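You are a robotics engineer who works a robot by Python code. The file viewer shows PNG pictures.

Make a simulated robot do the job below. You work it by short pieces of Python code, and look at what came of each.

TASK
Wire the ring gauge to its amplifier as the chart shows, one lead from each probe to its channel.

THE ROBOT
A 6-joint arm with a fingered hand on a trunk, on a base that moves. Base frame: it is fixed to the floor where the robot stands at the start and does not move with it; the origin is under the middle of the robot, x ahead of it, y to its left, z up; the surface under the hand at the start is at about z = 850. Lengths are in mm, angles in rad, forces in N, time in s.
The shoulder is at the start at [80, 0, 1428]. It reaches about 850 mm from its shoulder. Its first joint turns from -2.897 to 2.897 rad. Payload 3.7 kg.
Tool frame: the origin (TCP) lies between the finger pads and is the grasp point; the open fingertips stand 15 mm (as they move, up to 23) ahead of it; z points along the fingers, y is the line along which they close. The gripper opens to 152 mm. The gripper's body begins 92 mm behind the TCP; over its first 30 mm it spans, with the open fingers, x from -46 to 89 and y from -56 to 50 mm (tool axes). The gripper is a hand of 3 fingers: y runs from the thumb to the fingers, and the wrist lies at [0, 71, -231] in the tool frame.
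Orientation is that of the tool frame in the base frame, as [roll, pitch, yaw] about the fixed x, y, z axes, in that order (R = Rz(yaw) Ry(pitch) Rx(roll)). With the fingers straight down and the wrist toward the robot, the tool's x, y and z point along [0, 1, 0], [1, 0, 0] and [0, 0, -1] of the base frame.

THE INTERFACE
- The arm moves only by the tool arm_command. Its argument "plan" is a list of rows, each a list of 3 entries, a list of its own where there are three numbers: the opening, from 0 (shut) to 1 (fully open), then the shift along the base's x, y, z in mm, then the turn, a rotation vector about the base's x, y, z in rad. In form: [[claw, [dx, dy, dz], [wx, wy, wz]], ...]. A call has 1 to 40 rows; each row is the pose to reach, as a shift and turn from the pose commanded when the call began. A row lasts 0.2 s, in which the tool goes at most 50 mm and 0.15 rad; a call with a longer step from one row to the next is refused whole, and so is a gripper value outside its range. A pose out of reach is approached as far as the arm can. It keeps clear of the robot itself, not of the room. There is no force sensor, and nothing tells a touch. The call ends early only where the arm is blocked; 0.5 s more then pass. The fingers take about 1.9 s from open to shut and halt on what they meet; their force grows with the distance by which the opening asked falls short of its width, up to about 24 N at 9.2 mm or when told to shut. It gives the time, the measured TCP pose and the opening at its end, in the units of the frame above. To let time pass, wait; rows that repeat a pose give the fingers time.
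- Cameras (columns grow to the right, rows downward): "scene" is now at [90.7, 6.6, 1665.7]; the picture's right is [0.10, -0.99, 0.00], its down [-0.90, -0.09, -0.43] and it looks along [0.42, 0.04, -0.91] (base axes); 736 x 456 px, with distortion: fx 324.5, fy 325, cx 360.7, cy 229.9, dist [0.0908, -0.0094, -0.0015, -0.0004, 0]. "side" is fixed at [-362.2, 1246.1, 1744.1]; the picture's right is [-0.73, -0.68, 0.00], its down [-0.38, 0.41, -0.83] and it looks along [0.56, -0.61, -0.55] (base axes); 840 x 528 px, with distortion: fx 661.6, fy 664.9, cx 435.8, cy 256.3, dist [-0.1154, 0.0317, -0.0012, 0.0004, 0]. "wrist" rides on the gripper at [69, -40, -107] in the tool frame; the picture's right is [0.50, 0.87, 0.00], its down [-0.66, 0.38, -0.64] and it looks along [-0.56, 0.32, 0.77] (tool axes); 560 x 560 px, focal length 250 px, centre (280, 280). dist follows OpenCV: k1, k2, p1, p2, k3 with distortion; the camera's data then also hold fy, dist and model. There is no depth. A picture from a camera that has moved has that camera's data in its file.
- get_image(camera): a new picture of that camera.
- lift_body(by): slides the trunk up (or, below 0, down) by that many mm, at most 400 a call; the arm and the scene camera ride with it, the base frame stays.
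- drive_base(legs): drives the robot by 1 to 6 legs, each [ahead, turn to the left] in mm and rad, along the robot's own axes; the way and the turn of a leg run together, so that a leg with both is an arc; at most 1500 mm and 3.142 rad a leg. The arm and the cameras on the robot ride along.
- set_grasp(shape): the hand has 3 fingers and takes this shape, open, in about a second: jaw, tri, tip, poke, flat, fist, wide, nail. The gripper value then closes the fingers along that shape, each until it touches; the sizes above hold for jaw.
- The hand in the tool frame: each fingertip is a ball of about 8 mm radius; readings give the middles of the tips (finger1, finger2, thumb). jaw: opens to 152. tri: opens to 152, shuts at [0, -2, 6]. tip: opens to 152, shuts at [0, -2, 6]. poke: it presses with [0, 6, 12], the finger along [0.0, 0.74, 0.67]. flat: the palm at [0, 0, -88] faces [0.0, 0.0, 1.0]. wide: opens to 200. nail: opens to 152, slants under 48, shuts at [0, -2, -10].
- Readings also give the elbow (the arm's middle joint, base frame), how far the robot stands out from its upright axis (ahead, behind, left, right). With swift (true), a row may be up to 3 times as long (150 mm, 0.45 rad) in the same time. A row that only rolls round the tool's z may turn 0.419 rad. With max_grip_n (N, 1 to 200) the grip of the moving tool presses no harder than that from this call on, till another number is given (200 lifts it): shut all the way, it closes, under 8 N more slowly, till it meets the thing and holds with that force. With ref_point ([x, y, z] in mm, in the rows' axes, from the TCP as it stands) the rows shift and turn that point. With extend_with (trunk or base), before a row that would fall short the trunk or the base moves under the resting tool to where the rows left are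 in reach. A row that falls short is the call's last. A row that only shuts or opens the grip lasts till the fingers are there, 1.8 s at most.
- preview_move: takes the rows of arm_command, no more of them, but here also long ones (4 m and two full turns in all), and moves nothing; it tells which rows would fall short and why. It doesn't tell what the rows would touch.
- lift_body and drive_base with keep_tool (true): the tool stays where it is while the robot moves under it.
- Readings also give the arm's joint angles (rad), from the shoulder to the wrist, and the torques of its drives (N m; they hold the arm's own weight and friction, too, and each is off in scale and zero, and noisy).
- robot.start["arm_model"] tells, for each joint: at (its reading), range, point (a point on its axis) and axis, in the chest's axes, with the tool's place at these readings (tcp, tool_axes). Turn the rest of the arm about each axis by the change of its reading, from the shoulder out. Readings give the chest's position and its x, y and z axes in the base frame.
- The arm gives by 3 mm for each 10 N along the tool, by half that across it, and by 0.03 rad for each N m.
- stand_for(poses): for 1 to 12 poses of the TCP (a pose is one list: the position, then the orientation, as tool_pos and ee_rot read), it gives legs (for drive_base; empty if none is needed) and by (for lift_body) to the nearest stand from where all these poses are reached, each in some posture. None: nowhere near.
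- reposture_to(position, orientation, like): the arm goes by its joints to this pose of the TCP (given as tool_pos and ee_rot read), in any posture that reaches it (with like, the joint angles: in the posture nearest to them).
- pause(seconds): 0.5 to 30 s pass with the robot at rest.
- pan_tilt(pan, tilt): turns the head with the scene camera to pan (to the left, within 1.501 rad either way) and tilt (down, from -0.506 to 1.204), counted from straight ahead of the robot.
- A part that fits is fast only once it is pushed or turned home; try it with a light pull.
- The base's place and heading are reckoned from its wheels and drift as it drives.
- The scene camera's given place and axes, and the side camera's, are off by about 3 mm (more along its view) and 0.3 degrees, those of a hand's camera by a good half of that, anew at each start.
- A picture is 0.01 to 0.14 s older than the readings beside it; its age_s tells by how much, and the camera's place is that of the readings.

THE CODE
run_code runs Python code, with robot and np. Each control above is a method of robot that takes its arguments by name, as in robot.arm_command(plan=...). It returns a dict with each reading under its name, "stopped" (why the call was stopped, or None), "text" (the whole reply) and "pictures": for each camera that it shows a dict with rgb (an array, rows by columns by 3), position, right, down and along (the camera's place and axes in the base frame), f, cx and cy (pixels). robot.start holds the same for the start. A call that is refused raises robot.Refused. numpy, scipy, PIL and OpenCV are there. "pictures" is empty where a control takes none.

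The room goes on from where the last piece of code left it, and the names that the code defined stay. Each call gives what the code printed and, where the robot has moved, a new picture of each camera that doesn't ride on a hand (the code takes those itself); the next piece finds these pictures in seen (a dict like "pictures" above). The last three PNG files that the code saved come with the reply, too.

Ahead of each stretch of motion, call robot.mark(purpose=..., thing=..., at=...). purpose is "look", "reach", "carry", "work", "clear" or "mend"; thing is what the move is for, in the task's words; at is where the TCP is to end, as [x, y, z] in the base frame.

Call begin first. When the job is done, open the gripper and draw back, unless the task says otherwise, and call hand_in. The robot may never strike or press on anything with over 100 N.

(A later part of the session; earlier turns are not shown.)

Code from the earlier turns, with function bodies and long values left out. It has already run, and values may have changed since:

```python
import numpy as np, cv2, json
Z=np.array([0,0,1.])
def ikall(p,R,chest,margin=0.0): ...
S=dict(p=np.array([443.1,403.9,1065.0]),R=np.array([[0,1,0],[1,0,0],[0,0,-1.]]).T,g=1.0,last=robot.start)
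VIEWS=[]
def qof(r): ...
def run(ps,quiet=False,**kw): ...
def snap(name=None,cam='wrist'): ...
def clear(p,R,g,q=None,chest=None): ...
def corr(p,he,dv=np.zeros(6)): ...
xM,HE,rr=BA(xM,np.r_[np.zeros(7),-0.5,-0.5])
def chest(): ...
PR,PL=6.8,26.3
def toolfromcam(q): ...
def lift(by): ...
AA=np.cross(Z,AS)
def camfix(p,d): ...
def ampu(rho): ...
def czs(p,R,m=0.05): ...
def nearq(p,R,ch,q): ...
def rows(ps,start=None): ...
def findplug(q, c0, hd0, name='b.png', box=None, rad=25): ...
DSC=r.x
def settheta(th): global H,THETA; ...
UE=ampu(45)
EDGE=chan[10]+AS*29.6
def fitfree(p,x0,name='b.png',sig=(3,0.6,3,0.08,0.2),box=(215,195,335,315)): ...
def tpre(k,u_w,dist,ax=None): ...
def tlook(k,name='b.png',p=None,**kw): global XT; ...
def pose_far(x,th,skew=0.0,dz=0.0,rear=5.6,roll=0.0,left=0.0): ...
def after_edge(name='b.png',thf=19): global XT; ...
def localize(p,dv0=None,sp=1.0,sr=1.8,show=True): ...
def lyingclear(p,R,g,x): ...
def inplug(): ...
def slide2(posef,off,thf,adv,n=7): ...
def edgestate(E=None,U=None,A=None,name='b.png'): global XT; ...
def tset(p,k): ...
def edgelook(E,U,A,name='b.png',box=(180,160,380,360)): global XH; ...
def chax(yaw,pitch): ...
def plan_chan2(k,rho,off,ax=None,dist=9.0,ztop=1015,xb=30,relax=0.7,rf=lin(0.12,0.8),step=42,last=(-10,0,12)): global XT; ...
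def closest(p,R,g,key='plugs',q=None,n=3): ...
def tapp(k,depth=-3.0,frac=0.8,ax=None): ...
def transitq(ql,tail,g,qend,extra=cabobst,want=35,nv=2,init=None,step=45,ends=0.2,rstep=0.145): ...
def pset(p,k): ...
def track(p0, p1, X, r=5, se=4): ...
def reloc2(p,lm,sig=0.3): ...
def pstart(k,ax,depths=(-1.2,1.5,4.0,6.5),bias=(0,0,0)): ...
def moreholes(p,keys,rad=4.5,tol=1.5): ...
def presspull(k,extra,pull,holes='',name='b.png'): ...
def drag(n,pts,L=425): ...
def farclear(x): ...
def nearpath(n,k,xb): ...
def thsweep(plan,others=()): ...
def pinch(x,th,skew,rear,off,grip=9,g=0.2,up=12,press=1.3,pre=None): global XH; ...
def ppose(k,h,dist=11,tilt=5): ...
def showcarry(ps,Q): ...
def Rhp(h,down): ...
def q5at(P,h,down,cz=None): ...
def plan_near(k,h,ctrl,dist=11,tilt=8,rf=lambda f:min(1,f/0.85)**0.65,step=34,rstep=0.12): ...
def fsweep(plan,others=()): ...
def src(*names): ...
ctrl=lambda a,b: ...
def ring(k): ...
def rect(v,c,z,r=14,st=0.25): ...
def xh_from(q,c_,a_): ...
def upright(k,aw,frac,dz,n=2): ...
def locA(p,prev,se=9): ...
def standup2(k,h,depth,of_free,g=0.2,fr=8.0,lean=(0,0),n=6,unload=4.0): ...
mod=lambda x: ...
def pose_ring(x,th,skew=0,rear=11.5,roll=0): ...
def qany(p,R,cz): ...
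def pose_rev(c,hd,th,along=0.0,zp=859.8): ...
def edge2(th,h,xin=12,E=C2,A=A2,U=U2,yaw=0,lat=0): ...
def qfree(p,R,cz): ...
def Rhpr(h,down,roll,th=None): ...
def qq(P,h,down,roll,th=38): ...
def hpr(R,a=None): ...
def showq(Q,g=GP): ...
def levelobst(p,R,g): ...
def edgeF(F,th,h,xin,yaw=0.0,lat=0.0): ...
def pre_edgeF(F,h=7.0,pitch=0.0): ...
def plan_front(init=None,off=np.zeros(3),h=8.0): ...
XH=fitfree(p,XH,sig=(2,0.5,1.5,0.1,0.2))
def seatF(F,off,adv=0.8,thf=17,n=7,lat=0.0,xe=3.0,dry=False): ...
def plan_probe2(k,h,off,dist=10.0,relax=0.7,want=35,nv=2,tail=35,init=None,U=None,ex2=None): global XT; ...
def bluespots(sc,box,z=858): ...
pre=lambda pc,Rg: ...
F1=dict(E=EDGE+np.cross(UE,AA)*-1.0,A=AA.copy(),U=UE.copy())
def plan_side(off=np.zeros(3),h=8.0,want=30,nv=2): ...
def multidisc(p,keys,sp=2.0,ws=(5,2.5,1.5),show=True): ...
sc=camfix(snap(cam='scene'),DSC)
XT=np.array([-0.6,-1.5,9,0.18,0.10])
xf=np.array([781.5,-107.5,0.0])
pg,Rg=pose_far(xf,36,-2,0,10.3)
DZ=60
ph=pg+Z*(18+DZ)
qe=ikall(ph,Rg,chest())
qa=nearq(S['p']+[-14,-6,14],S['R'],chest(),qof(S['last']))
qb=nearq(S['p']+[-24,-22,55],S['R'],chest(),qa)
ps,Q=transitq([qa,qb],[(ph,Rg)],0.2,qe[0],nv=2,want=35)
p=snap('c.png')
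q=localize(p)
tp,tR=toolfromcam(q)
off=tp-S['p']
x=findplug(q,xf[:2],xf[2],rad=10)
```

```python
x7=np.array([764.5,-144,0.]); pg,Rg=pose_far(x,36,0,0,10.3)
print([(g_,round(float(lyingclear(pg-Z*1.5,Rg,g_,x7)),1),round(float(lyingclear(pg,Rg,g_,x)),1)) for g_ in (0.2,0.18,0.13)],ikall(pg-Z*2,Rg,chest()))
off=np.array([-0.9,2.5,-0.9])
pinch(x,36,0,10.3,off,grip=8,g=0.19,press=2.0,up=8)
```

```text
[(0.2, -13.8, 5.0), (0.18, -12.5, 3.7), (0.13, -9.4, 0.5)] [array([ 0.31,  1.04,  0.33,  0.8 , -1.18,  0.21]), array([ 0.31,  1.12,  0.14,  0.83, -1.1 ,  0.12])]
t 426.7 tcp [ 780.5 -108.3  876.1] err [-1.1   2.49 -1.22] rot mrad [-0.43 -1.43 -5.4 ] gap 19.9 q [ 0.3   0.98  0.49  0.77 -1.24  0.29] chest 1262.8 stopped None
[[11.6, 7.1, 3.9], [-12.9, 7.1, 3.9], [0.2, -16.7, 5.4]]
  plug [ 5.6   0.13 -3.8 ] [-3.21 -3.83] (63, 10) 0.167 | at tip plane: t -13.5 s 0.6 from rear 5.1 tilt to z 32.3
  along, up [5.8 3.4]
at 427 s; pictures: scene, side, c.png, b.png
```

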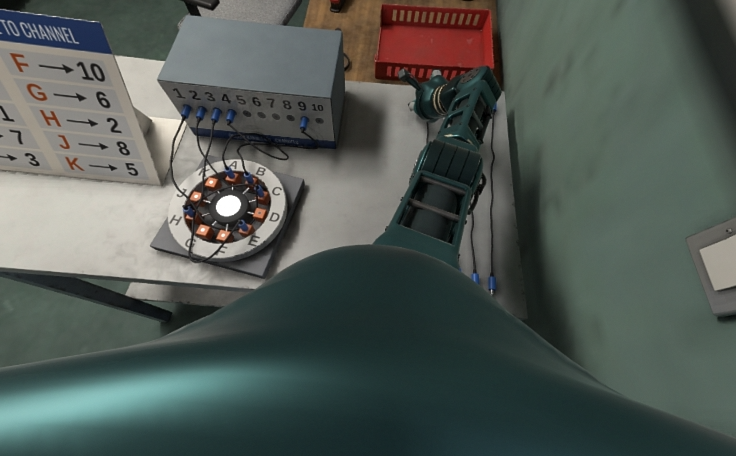

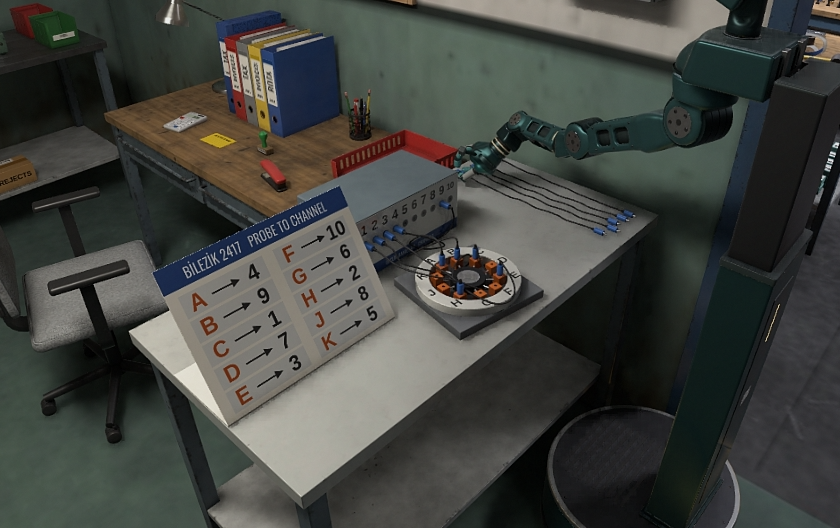

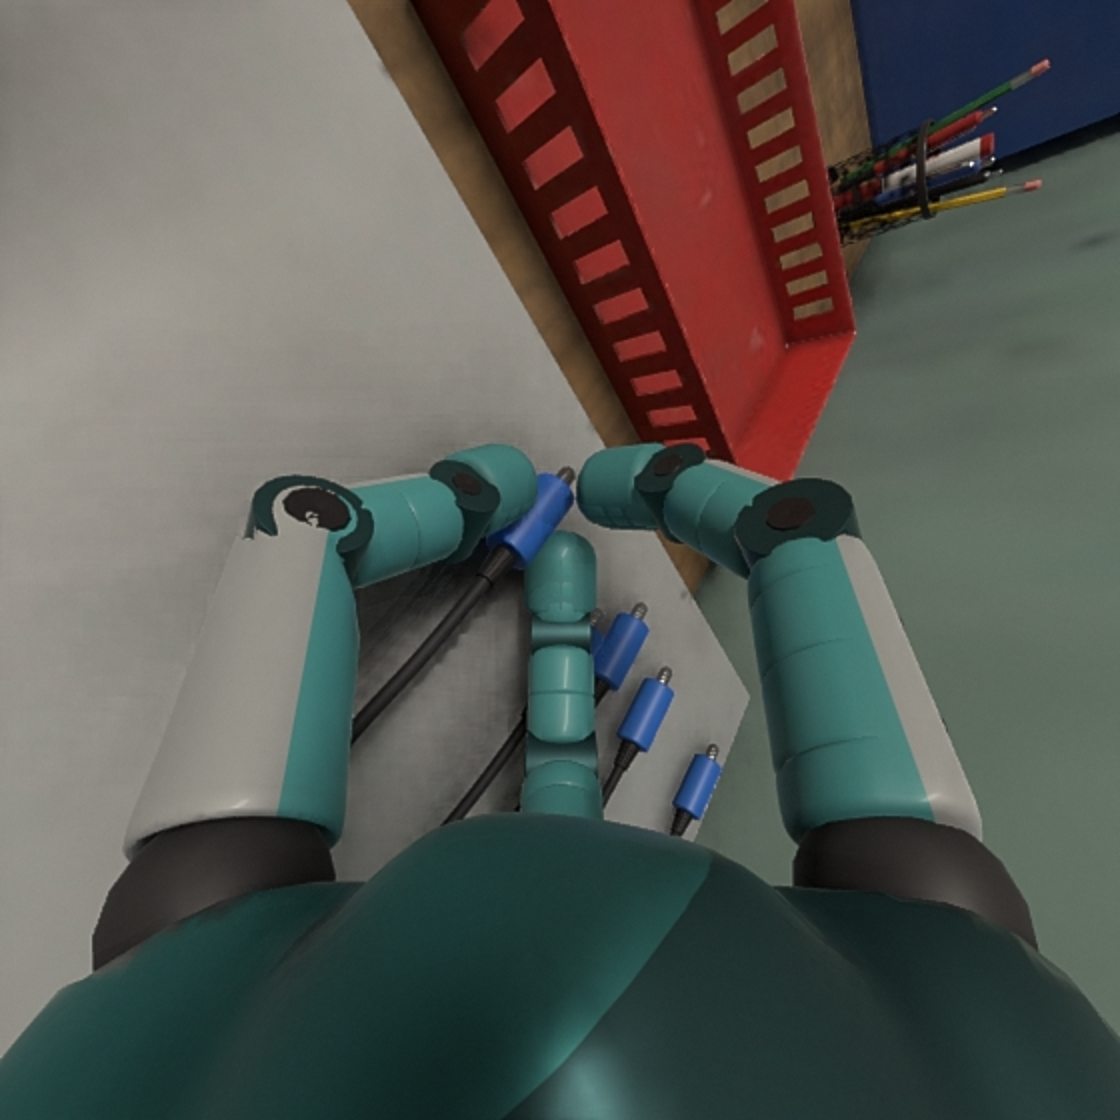

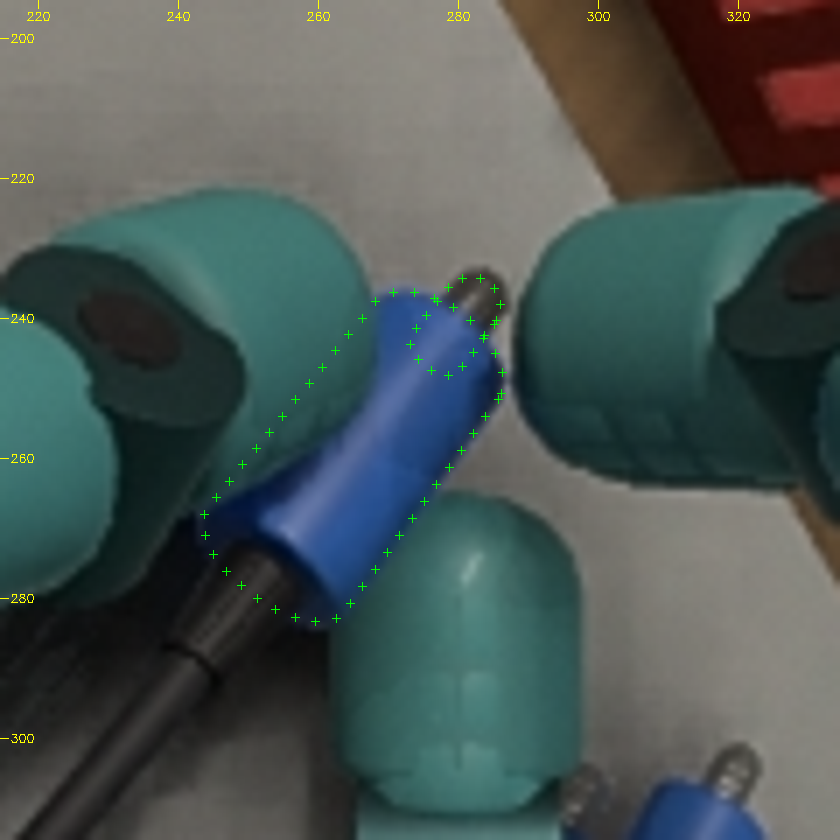

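```python
robot.mark(purpose='carry',thing='plug of lead K-5, to the amplifier edge for a three-finger grip',at=[612,94,1029])
r=lift(135); print(r['fingertips']); p=snap(); XH=fitfree(p,XH,sig=(2,0.5,1.5,0.1,0.2)); print(np.round(inplug(),1))
S['p']=S['p']+0.5*(np.array(r['tool_pos'])+toolfromcam(corr(p,HE))[0])-S['p']
ps=plan_side(off=np.array([0,-1.5,0]))
```

```text
lift 428.8 [779.3, -107.3, 1010.0] err [-2.3   3.49 -2.32] [0.5, -0.7, 1398.1] None
[[10.5, 6.4, 3.6], [-12.0, 6.8, 5.2], [0.2, -16.7, 5.4]]
  plug [ 5.9   0.39 -4.3 ] [2.3  9.81] (52, 26) 0.112 | at tip plane: t -17.0 s -0.0 from rear 2.7 tilt to z 45.9
[5.1 5.2]
   [771 -94 999] hd 0 down 1 roll -3 q5 -1.30 q3 0.55 {}
   [ 756  -69 1000] hd 1 down 3 roll -9 q5 -1.40 q3 0.67 {}
   [ 740  -45 1002] hd 2 down 4 roll -15 q5 -1.47 q3 0.80 {}
   [ 723  -22 1006] hd 2 down 5 roll -20 q5 -1.52 q3 0.93 {}
   [ 704   -1 1010] hd 4 down 6 roll -25 q5 -1.56 q3 1.04 {}
   [ 685   19 1015] hd 4 down 7 roll -30 q5 -1.59 q3 1.15 {}
   [ 665   39 1021] hd 5 down 8 roll -35 q5 -1.59 q3 1.27 {}
   [ 644   56 1029] hd 5 down 8 roll -39 q5 -1.58 q3 1.38 {}
   [ 622   73 1036] hd 6 down 9 roll -43 q5 -1.57 q3 1.48 {}
   [ 609   94 1032] hd 6 down 9 roll -45 q5 -1.54 q3 1.53 {'amp': 24}
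   [ 611  103 1023] hd 6 down 9 roll -45 q5 -1.52 q3 1.50 {'amp': 13}
   every row is in reach
at 429 s; pictures: scene, side, b.png
```

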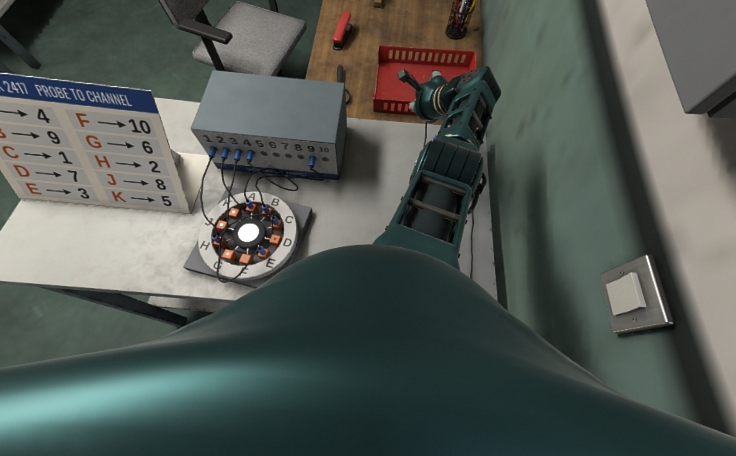

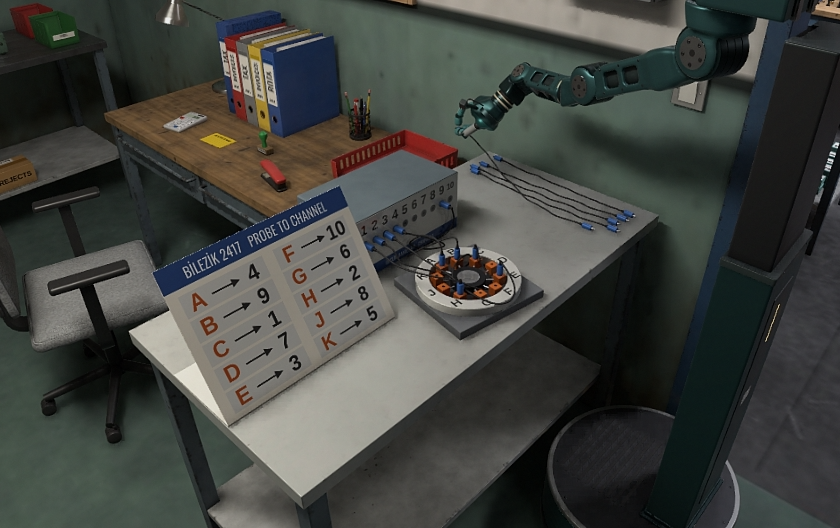

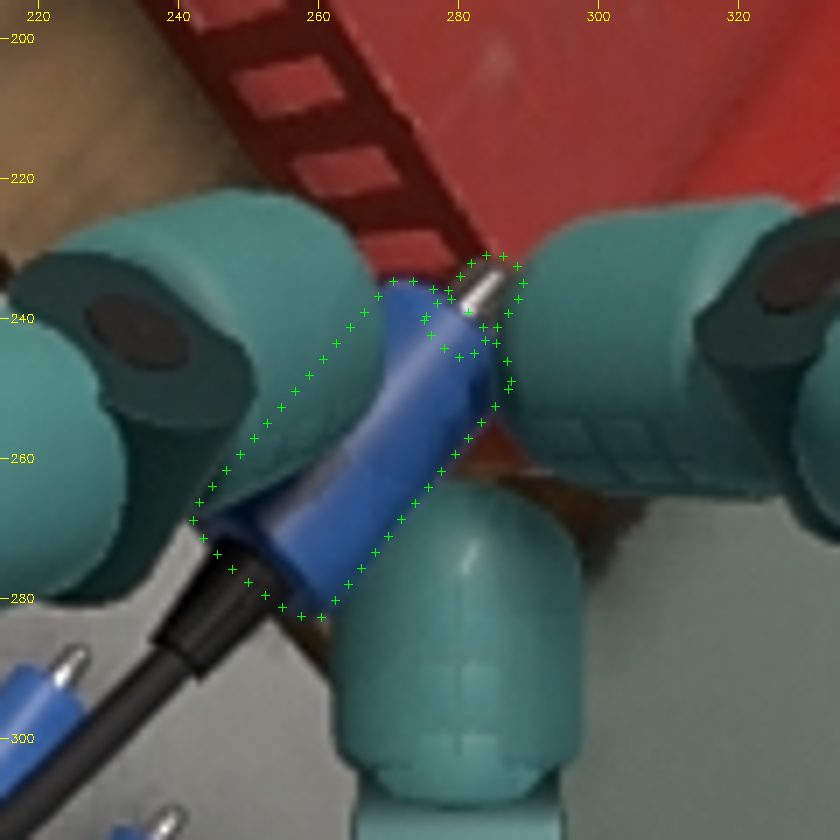

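```python
r=run(ps); off=edgelook(EDGE,UE,AA,box=(150,150,400,400))
```

```text
t 431.7 tcp [ 613.8   94.8 1029.5] err [-0.94 -0.64 -0.59] rot mrad [ 1.1   4.43 -1.25] gap 15.0 q [ 0.2   0.35  1.5   1.38 -1.51  1.01] chest 1398.1 stopped None
  plug [ 6.55  0.76 -4.52] [ 4.36 11.8 ] (39, 34) 0.13 | at tip plane: t -18.1 s -0.1 from rear 1.3 tilt to z 48.0
[[9.2, 5.6, 3.9], [-11.7, 6.6, 6.3], [0.0, -14.4, 5.7]] [5.5 5.8]
plug centre rel edge: along 15.0 up 14.7 lat -0.8 axis up -0.1 lat 1.7 tcp-cmd [-2.09 -2.05  0.11] reading-cmd [-0.94 -0.64 -0.59]
at 432 s; pictures: scene, side, b.png, a.png
```

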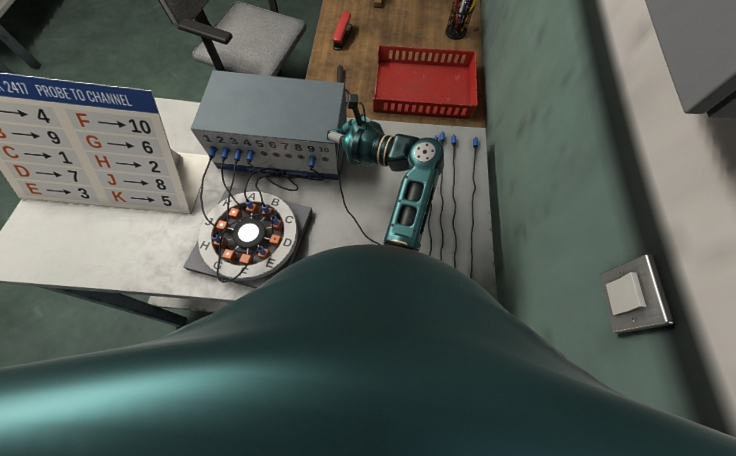

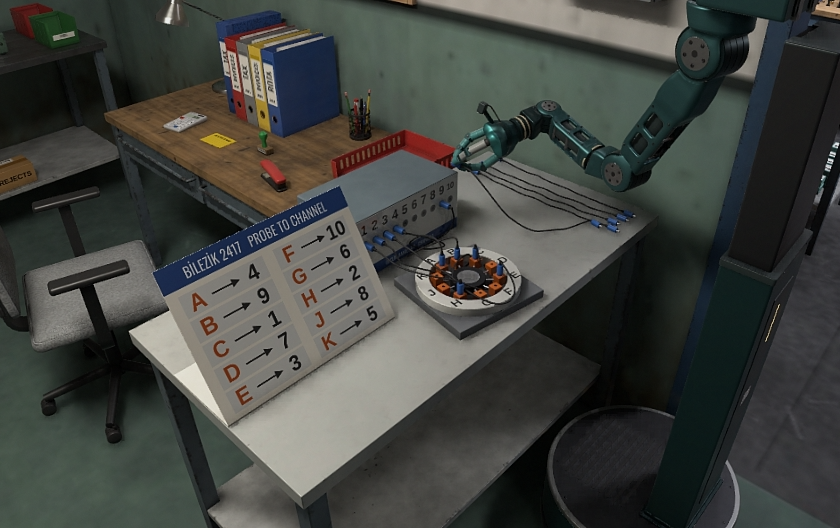

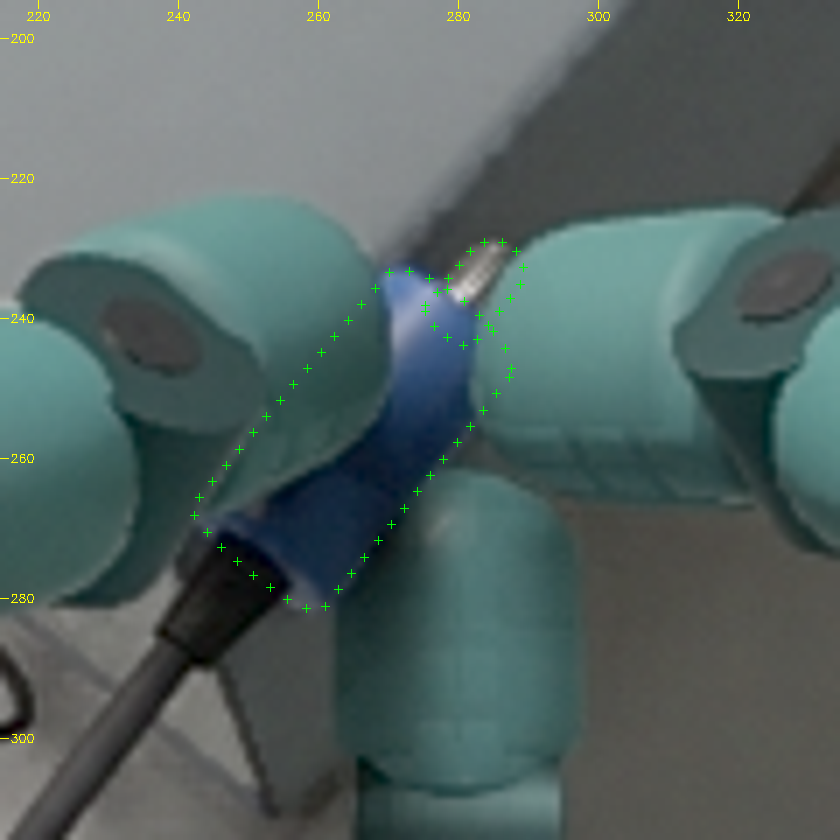

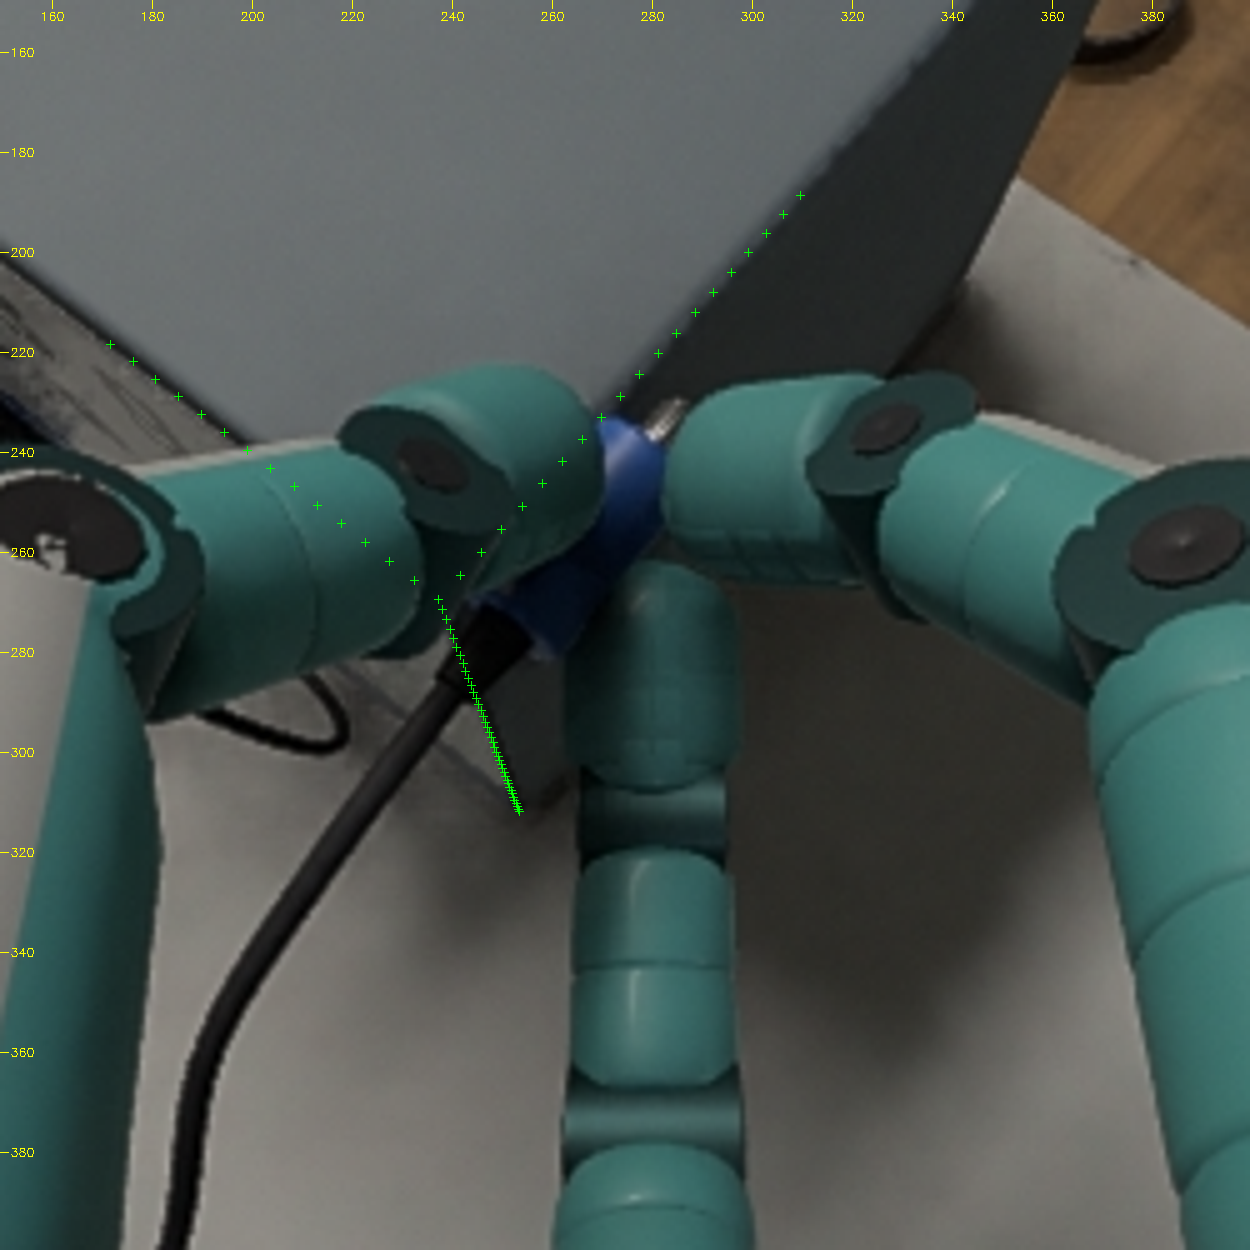

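```python
def seat2(F,off,adv=0.8,thf=17,n=7,lat=0.0,xe=3.0,loc=False):
    al,up=inplug(); rear=PL/2-al
    mk=lambda o:slide2(lambda th,h,ad,yw: edgeF(F,th,h,rear+xe+ad,yw,lat),o,thf,adv,n)
    ps=mk(off); assert all(ikall(p_,R_,chest(),0.005) for p_,R_,_ in ps)
    robot.mark(purpose='work',thing='seat plug in the fingers on the amplifier edge',at=(ps[-1][0]+off).tolist())
    r=run(ps[:2]); p=snap(); q=localize(p) if loc else corr(p,HE); cam=toolfromcam(q)[0]
    o2=((0.75*cam+0.25*np.array(r['tool_pos'])) if loc and p['ob'] else 0.5*(cam+np.array(r['tool_pos'])))-S['p']
    LT=np.cross(F['U'],F['A']); o=off+LT*((o2-off)@LT)*0.8+F['U']*np.clip((o2-off)@F['U'],-1,1)*0.5; print('  off',off,'->',o2,'use',o)
    run(mk(o)[2:],max_grip_n=2.5); after_edge(thf=thf); edgestate(F['E'],F['U'],F['A']); return o
off=0.5*(off+np.array(S['last']['tool_pos'])-S['p'])
o=seat2(F1,off,n=8)
```

```text
t 432.7 tcp [ 615.   102.1 1026.3] err [0.22 1.16 1.72] rot mrad [ 4.63  4.16 -4.3 ] gap 14.9 q [ 0.17  0.3   1.55  1.35 -1.42  1.  ] chest 1398.5 stopped None
  off [-1.51 -1.35 -0.24] -> [ 0.51 -0.24  0.72] use [-1.51 -0.49  0.55]
t 434.4 tcp [ 610.7  108.4 1016. ] err [ 0.24 -1.29  1.43] rot mrad [ 2.89 -0.93  0.52] gap 15.7 q [ 0.01  0.06  1.61  1.5  -0.87  0.48] chest 1397.3 stopped None
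[[10.5, 6.1, 4.7], [-12.2, 6.4, 5.9], [0.0, -15.5, 5.0]]
  tripod centre [ 0.64 -1.4 ] (tips [-0.94 -1.7 ] ) from rear 10.3 tilt to f1 16.8 side 4.0 tip [ 7.78  0.68 28.86] [54, 32, 23] mad 0.14 score 90 rim res 0.15
  tripod centre [ 0.3  -1.36] (tips [-0.94 -1.7 ] ) from rear 9.7 tilt to f1 16.2 side 6.1 tip [ 7.84 -0.14 29.39] [51, 36, 22] mad 0.17 score 91 rim res 0.07
  plug [18.   8.   0.3] tips [[18.0, 20.1, -1.4], [13.0, 1.1, -12.9], [12.7, 1.0, 12.2]] tcp-cmd [-1.09 -2.15  0.51] [[10.5, 6.1, 4.7], [-12.2, 6.4, 5.9], [0.0, -15.5, 5.0]]
at 435 s; pictures: scene, side, b.png
```

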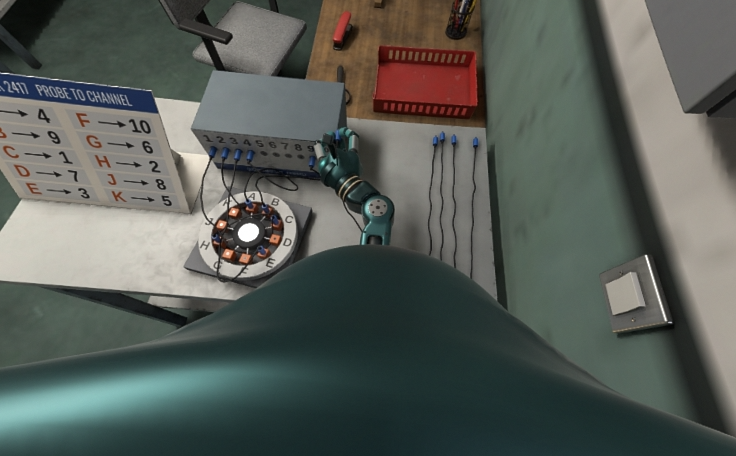

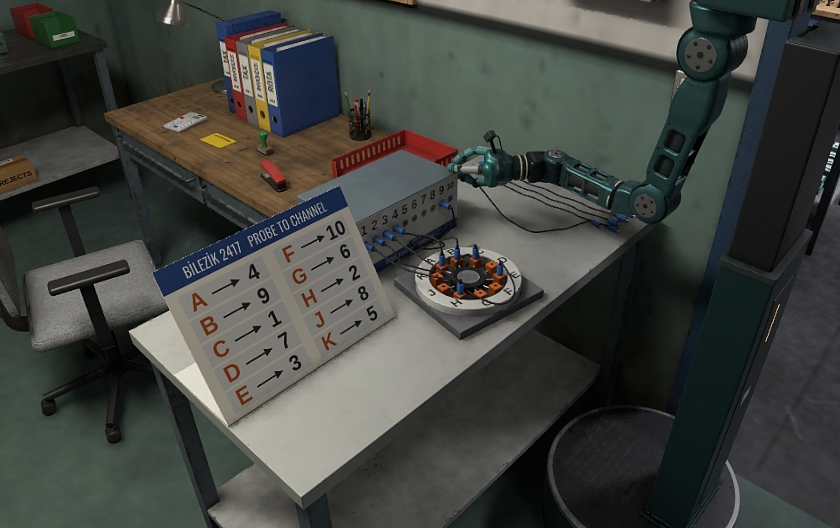

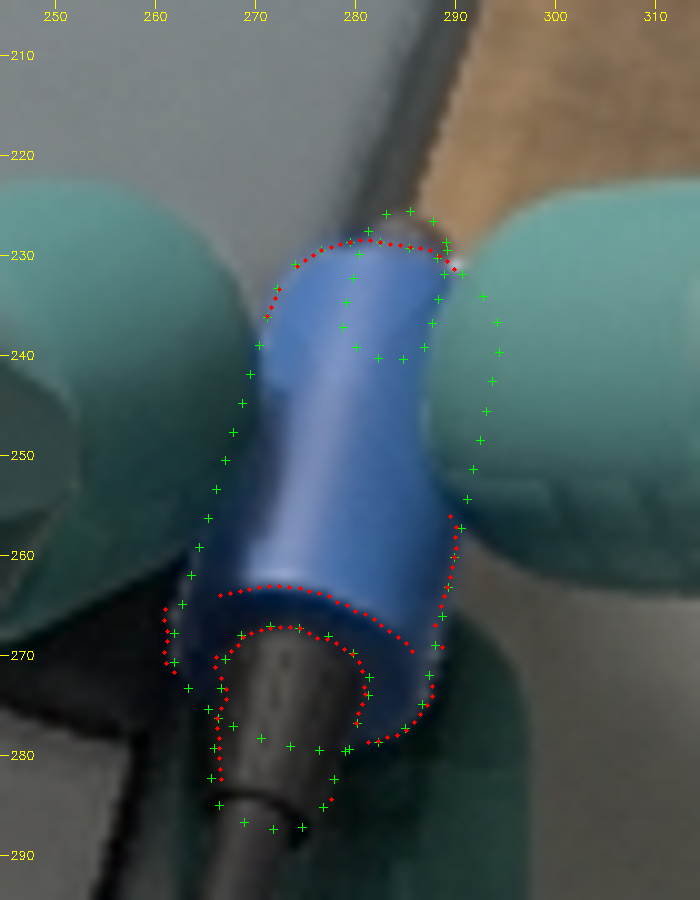

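```python
S['p']=S['p']+np.array([-0.8,-1.5,0.3]); XT0=XT.copy()
def chanscan(k,rhos,axs=((0,0),(0,-3)),relax=0.7):
    global XT
    Xs=XT.copy(); XT=XT*[0.4,0.4,1,relax,relax]
    for yw,pt in axs:
      ax=chax(yw,pt)
      for rho in rhos:
        pe,Re=tpre(k,ampu(rho),-9.8,ax); pk,Rk=tpre(k,ampu(rho),9,ax); s=ikall(pe,Re,chest(),0.03)
        print((yw,pt),ax.round(2),rho,np.round(s[0][3:],2) if s else None,{a:round(b) for a,b in clear(pe,Re,0.07).items() if b<30},'pre',round(clear(pk,Rk,0.07)['plugs']),'open',round(clear(pe,Re,0.16)['plugs']),closest(pe,Re,0.07,q=s[0] if s else None,n=2)[0])
    XT=Xs
chanscan(5,(-30,-20,-10,0),axs=((0,0),(0,3)))
```

```text
(0, 0) [1. 0. 0.] -30 [-0.6  -0.83  1.53] {'amp': 2, 'gauge': 10, 'plugs': -4} pre -7 open -4 [(18, [461.0, 326.0, 962.0], -4.2), (17, [480.0, 339.0, 931.0], -2.5)]
(0, 0) [1. 0. 0.] -20 [-0.51 -0.72  1.57] {'amp': 2, 'gauge': 16, 'plugs': -1} pre -4 open -1 [(18, [461.0, 323.0, 965.0], -1.0), (17, [480.0, 340.0, 937.0], 0.2)]
(0, 0) [1. 0. 0.] -10 [-0.42 -0.6   1.61] {'amp': 2, 'gauge': 23, 'plugs': 2} pre 0 open 2 [(18, [461.0, 319.0, 967.0], 1.8), (13, [567.0, 329.0, 929.0], 1.8)]
(0, 0) [1. 0. 0.] 0 [-0.32 -0.47  1.64] {'amp': 2, 'plugs': -2} pre 1 open -1 [(13, [567.0, 331.0, 933.0], -1.9), (12, [583.0, 319.0, 937.0], 3.1)]
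(0, 3) [ 1.    0.   -0.05] -30 [-0.51 -0.9   1.46] {'amp': 1, 'gauge': 14, 'plugs': -1} pre -5 open -1 [(17, [479.0, 339.0, 937.0], -1.3), (18, [463.0, 326.0, 969.0], 2.9)]
(0, 3) [ 1.    0.   -0.05] -20 [-0.42 -0.79  1.5 ] {'amp': 1, 'gauge': 21, 'plugs': 3} pre 0 open 3 [(17, [480.0, 340.0, 943.0], 3.0), (13, [566.0, 326.0, 927.0], 5.2)]
(0, 3) [ 1.    0.   -0.05] -10 [-0.33 -0.68  1.54] {'amp': 1, 'gauge': 27, 'plugs': 1} pre 5 open 3 [(13, [566.0, 329.0, 931.0], 1.1), (12, [583.0, 317.0, 935.0], 5.1)]
(0, 3) [ 1.    0.   -0.05] 0 [-0.23 -0.55  1.57] {'amp': 1, 'plugs': -3} pre 6 open -2 [(13, [566.0, 331.0, 935.0], -3.4), (12, [583.0, 319.0, 937.0], 2.8)]
at 435 s; pictures: none, as the robot has not moved
```

```python
XT=XT0.copy(); chanscan(5,(-20,-14,-8),axs=((4,4),(4,6)))
AXC=chax(4,6); ps=plan_chan2(5,-16,np.array([0,1.5,1.0]),ax=AXC); print(robot.preview_move(plan=rows(ps))['text'].split('\n')[0])
```

```text
(4, 4) [ 1.    0.07 -0.07] -20 [-0.3  -0.8   1.34] {'amp': 1, 'gauge': 20, 'plugs': -1} pre -2 open -1 [(17, [478.0, 332.0, 945.0], -0.8), (13, [564.0, 323.0, 928.0], 6.8)]
(4, 4) [ 1.    0.07 -0.07] -14 [-0.22 -0.73  1.35] {'amp': 1, 'gauge': 23, 'plugs': 3} pre 2 open 3 [(17, [478.0, 333.0, 949.0], 2.6), (13, [564.0, 325.0, 930.0], 4.3)]
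(4, 4) [ 1.    0.07 -0.07] -8 [-0.15 -0.67  1.36] {'amp': 1, 'gauge': 27, 'plugs': 1} pre 5 open 2 [(13, [565.0, 327.0, 932.0], 1.5), (12, [582.0, 316.0, 936.0], 5.6)]
(4, 6) [ 0.99  0.07 -0.1 ] -20 [-0.25 -0.85  1.32] {'amp': 1, 'gauge': 21, 'plugs': 3} pre 3 open 3 [(17, [478.0, 332.0, 950.0], 2.8), (13, [564.0, 323.0, 929.0], 6.4)]
(4, 6) [ 0.99  0.07 -0.1 ] -14 [-0.18 -0.79  1.33] {'amp': 1, 'gauge': 25, 'plugs': 4} pre 6 open 5 [(13, [564.0, 325.0, 931.0], 3.5), (17, [478.0, 333.0, 953.0], 6.3)]
(4, 6) [ 0.99  0.07 -0.1 ] -8 [-0.11 -0.72  1.34] {'amp': 0, 'gauge': 29, 'plugs': 1} pre 9 open 1 [(13, [564.0, 327.0, 934.0], 0.7), (12, [581.0, 316.0, 937.0], 5.4)]
rows 16 min clearance {'table': (64, 15), 'amp': (-1, 0), 'gauge': (19, 15), 'plugs': (5, 15), 'tip': (6, 0)}
  path (609, 109, 1016) (609, 108, 1016) (585, 107, 1022) (544, 136, 1025) (534, 179, 1021) (535, 227, 1011) (542, 269, 994) (553, 299, 964)
  q range [-0.79 -0.13  1.41 -0.23 -0.93  0.49] [ 0.02  0.25  1.96  1.49 -0.76  1.36]
   amp [-1, -1, 0, 2, 6, 29, 41, 48, 50, 49, 45, 41, 36, 32, 26, 19]
   tip [6, 6, 6, 11, 12, 17, 27, 33, 36, 35, 33, 30, 26, 22, 15, 8]
   plugs [73, 73, 74, 79, 78, 73, 68, 61, 56, 55, 59, 59, 45, 32, 15, 5]
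   chart [99, 99, 99, 99, 99, 99, 99, 99, 99, 99, 99, 99, 99, 99, 99, 99]
   gauge [99, 99, 99, 99, 99, 99, 99, 99, 99, 99, 94, 86, 71, 55, 34, 19]
   [ 1.49  1.49  1.49  1.48  1.46  1.37  1.18  0.96  0.72  0.48  0.27  0.1  -0.03 -0.14 -0.22 -0.23] [-0.86 -0.86 -0.86 -0.88 -0.87 -0.84 -0.8  -0.77 -0.76 -0.77 -0.81 -0.85 -0.9  -0.93 -0.91 -0.84]
every row is in reach
at 435 s; pictures: scene, side
```

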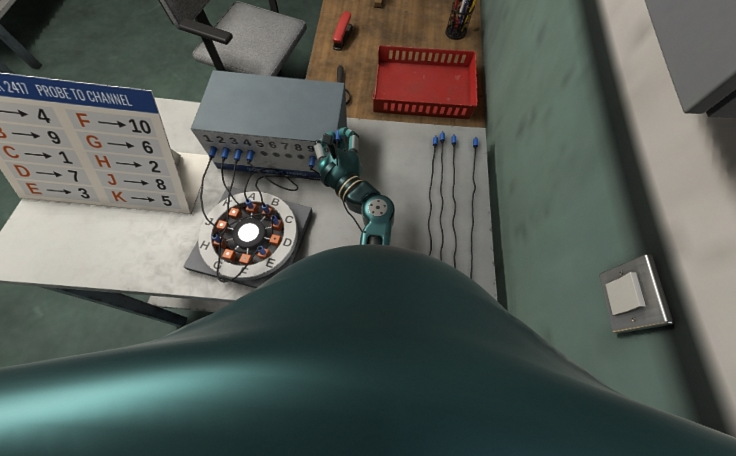

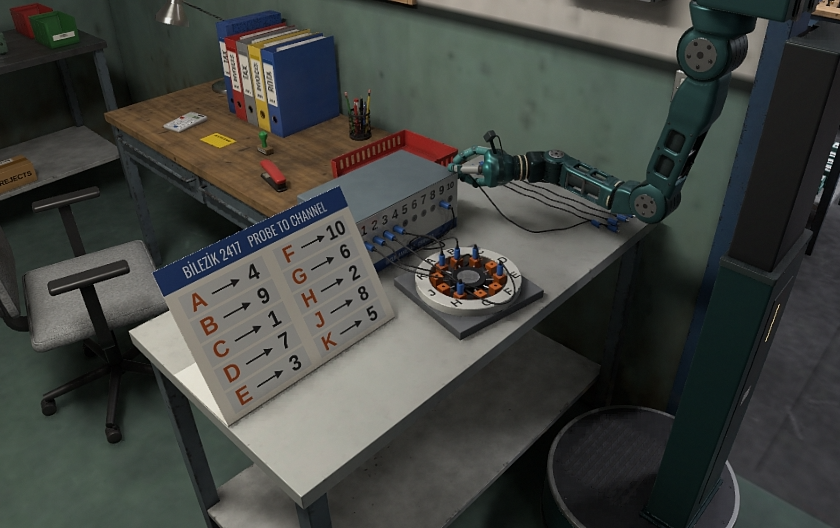

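```python
XT=XT0.copy(); chanscan(5,(-14,),axs=((0,5),(-2,5)))
AXC=chax(0,5.5); ps=plan_chan2(5,-14,np.array([0,1.5,1.0]),ax=AXC)
robot.mark(purpose='carry',thing='plug of lead K-5 to channel 5',at=ps[-1][0].tolist())
r=run(ps,max_grip_n=18); print(r['fingertips']); p=snap('c.png'); d,aw=tlook(5,p=p,multi=True); multidisc(p,[2,3,4,5,6,7,8]); tset(p,5)
```

```text
(0, 5) [ 1.    0.   -0.09] -14 [-0.31 -0.77  1.49] {'amp': 1, 'gauge': 26, 'plugs': 2} pre 7 open 4 [(13, [566.0, 327.0, 931.0], 2.2), (12, [582.0, 316.0, 935.0], 5.8)]
(-2, 5) [ 1.   -0.03 -0.09] -14 [-0.37 -0.78  1.56] {'amp': 1, 'gauge': 28, 'plugs': 1} pre 7 open 4 [(13, [566.0, 329.0, 931.0], 1.2), (12, [583.0, 317.0, 935.0], 5.3)]
rows 15 min clearance {'table': (65, 14), 'amp': (-1, 0), 'gauge': (20, 14), 'plugs': (8, 14), 'tip': (6, 0)}
  path (609, 109, 1016) (609, 108, 1016) (584, 108, 1022) (542, 141, 1025) (533, 191, 1019) (537, 244, 1006) (546, 285, 984) (560, 305, 949)
  q range [-0.82 -0.13  1.36 -0.33 -0.91  0.49] [ 0.02  0.27  1.96  1.49 -0.73  1.52]
   amp [-1, -1, 0, 2, 7, 31, 43, 49, 50, 47, 42, 37, 33, 26, 19]
   tip [6, 6, 6, 11, 12, 19, 29, 35, 36, 34, 31, 27, 22, 16, 8]
   plugs [73, 73, 74, 79, 78, 72, 66, 59, 55, 57, 64, 49, 35, 14, 8]
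   chart [99, 99, 99, 99, 99, 99, 99, 99, 99, 99, 99, 99, 99, 99, 90]
   gauge [99, 99, 99, 99, 99, 99, 99, 99, 99, 96, 88, 76, 58, 36, 20]
   [ 1.49  1.49  1.49  1.48  1.46  1.35  1.12  0.85  0.55  0.29  0.07 -0.09 -0.22 -0.31 -0.33] [-0.86 -0.86 -0.86 -0.88 -0.87 -0.82 -0.77 -0.73 -0.73 -0.76 -0.81 -0.86 -0.91 -0.89 -0.82]
t 438.5 tcp [560.3 306.1 951.1] err [0.1  1.83 2.8 ] rot mrad [-2.64  2.83 -4.19] gap 15.3 q [-0.82  0.28  1.36 -0.33 -0.83  1.52] chest 1397.5 stopped None
[[10.1, 6.6, 3.9], [-9.8, 6.4, 5.3], [0.6, -14.5, 5.2]]
  loc [5, 8] dv [ 0.03 -0.25 -0.96  0.33  0.4   0.23] maxres 0.05
  tripod centre [ 0.22 -1.61] (tips [ 0.21 -1.76] ) from rear 10.6 tilt to f1 13.9 side 2.7 tip [ 5.96  0.36 28.97] [41, 40, 23] mad 0.15 score 84 rim res 0.07
  tip-hole lateral [-0.    0.04  2.16] depth -11.46 tilt 3.2 deg [ 1.   -0.02 -0.05] | tcp-cmd [-1.66  1.19  1.82]
  discs {2: (42, 0.19), 3: (47, 0.3), 4: (18, 0.17), 5: (59, 0.16), 7: (43, 0.1), 8: (36, 0.09)} dv [ 0.36 -0.68 -1.28  0.08 -0.25  0.54]
  tip-hole lateral [ 0.   -0.36  1.94] depth -11.07 tilt 3.1 deg [ 1.   -0.02 -0.05] | tcp-cmd [-1.27  0.78  1.58]
at 439 s; pictures: scene, side, c.png, b.png
```

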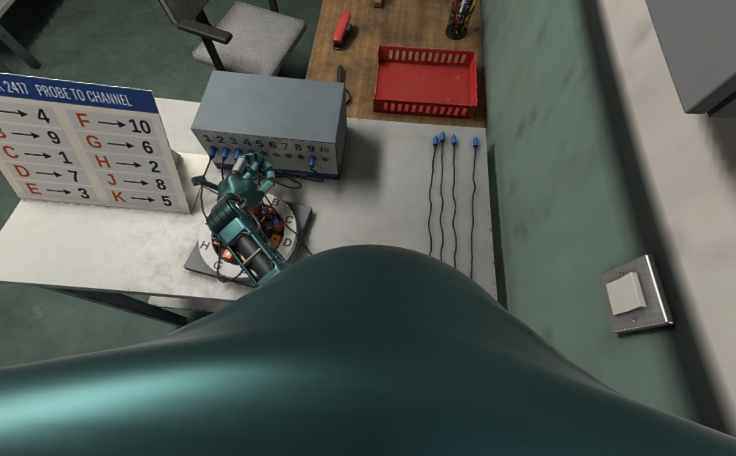

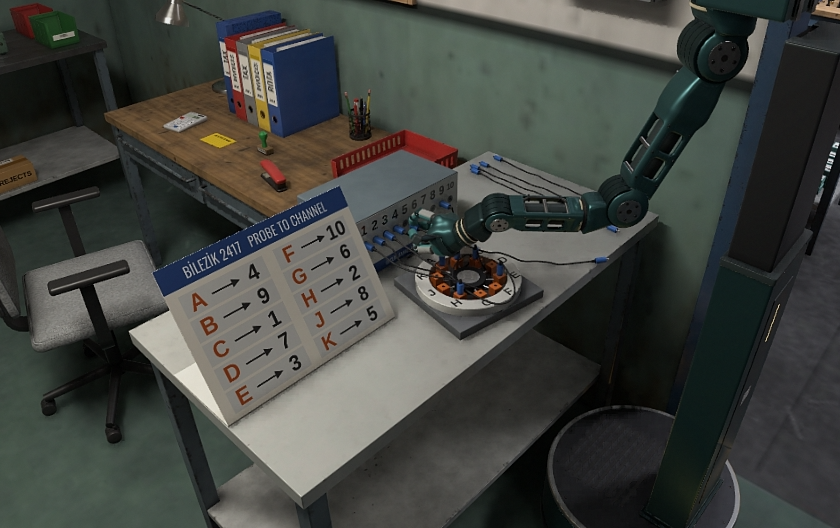

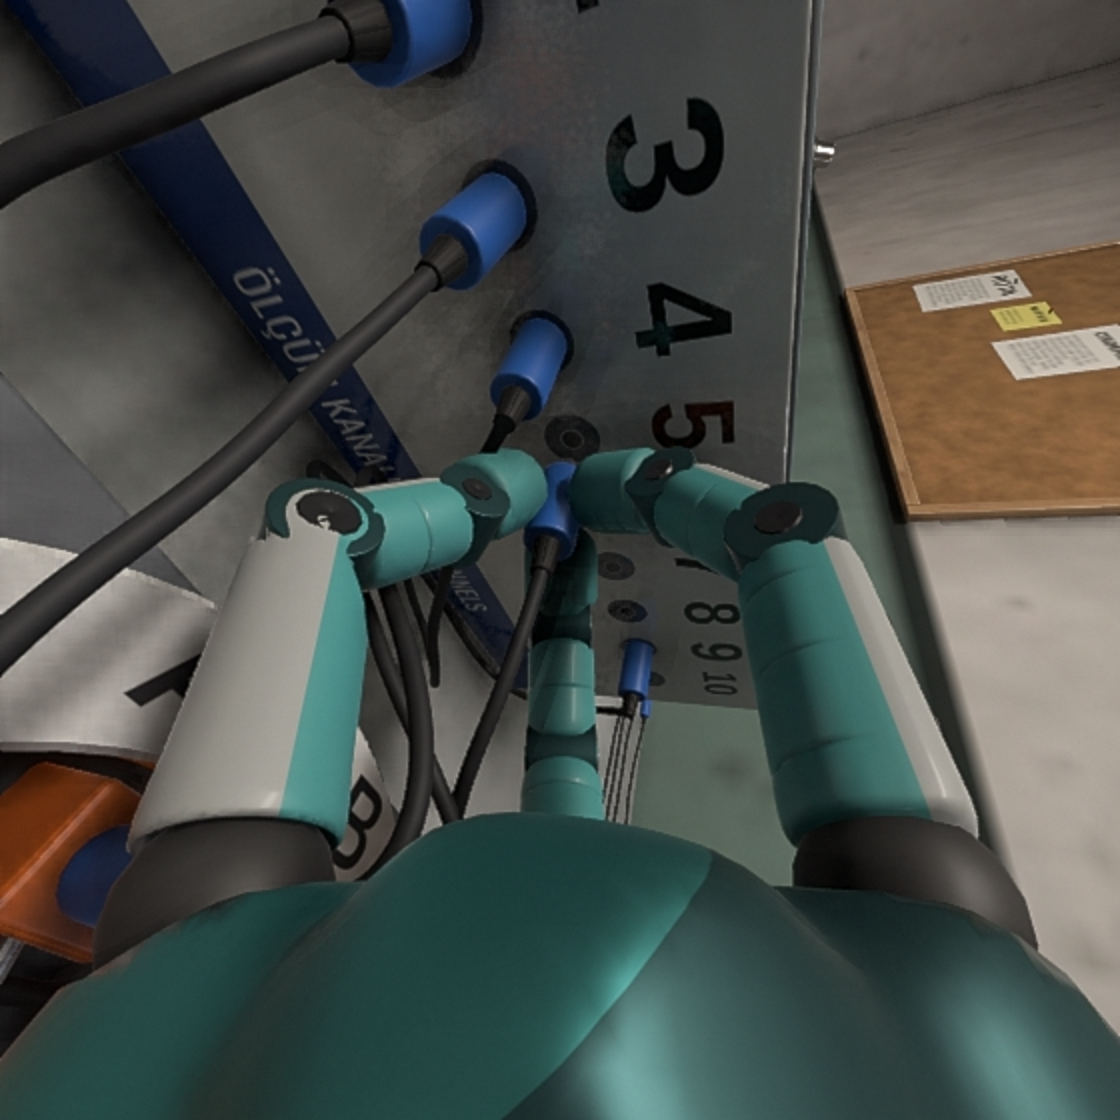

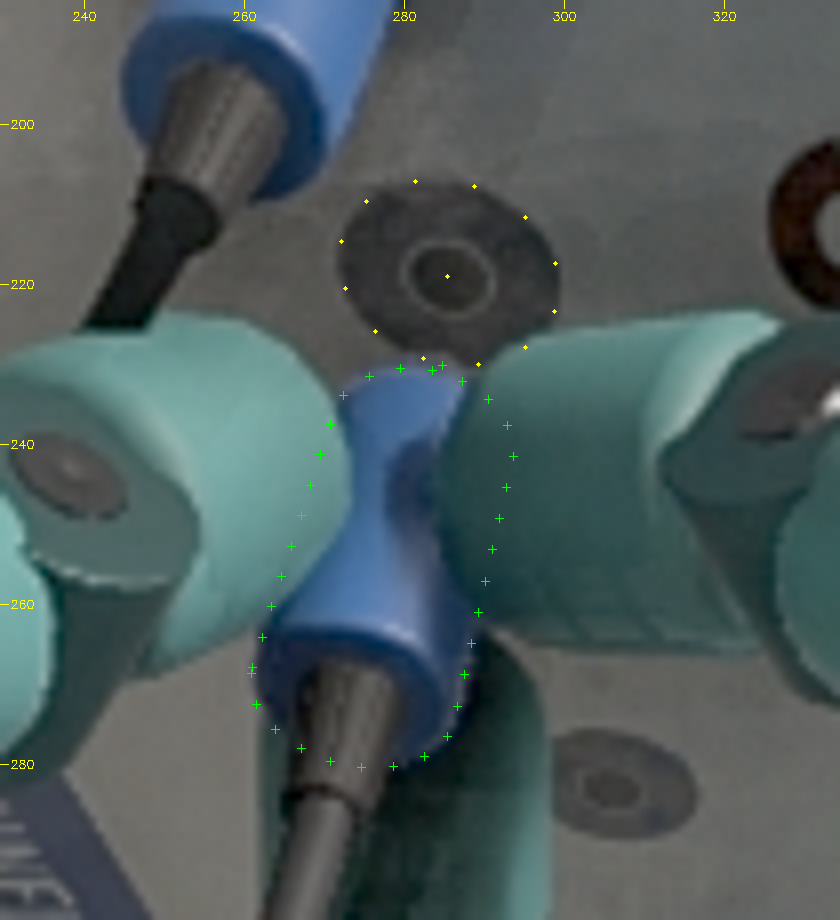

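```python
def cl(k,keys=None):
    p=VIEWS[-1]; multidisc(p,keys or [j for j in range(max(1,k-3),min(10,k+4)+1)],sp=1.3,ws=(4,2,1.5)); return tset(p,k)
d,aw=tapp(5,-3,0.0); cl(5)
```

```text
t 439.5 tcp [569.6 306.1 948.4] err [1.33 1.46 2.04] rot mrad [ 0.05  4.14 -3.18] gap 15.3 q [-0.8   0.29  1.32 -0.32 -0.81  1.5 ] chest 1397.5 stopped None
  loc: none
  tripod centre [ 0.23 -1.68] (tips [ 0.21 -1.76] ) from rear 10.6 tilt to f1 13.8 side 2.9 tip [ 5.95  0.21 28.98] [44, 43, 25] mad 0.16 score 89 rim res 0.07
  tip-hole lateral [-0.    1.84 -0.51] depth -2.46 tilt 3.3 deg [ 1.   -0.02 -0.06] | tcp-cmd [-0.72  2.5   1.23]
  discs {2: (42, 0.22), 3: (50, 0.46), 4: (16, 0.15), 5: (42, 0.12), 6: (14, 0.26), 7: (46, 0.08), 8: (36, 0.11)} dv [-0.41 -1.71  0.04  0.43 -0.32  0.3 ]
  tip-hole lateral [-0.    0.18 -0.47] depth -2.83 tilt 3.3 deg [ 1.   -0.02 -0.06] | tcp-cmd [-1.09  0.84  1.26]
at 440 s; pictures: scene, side, b.png
```

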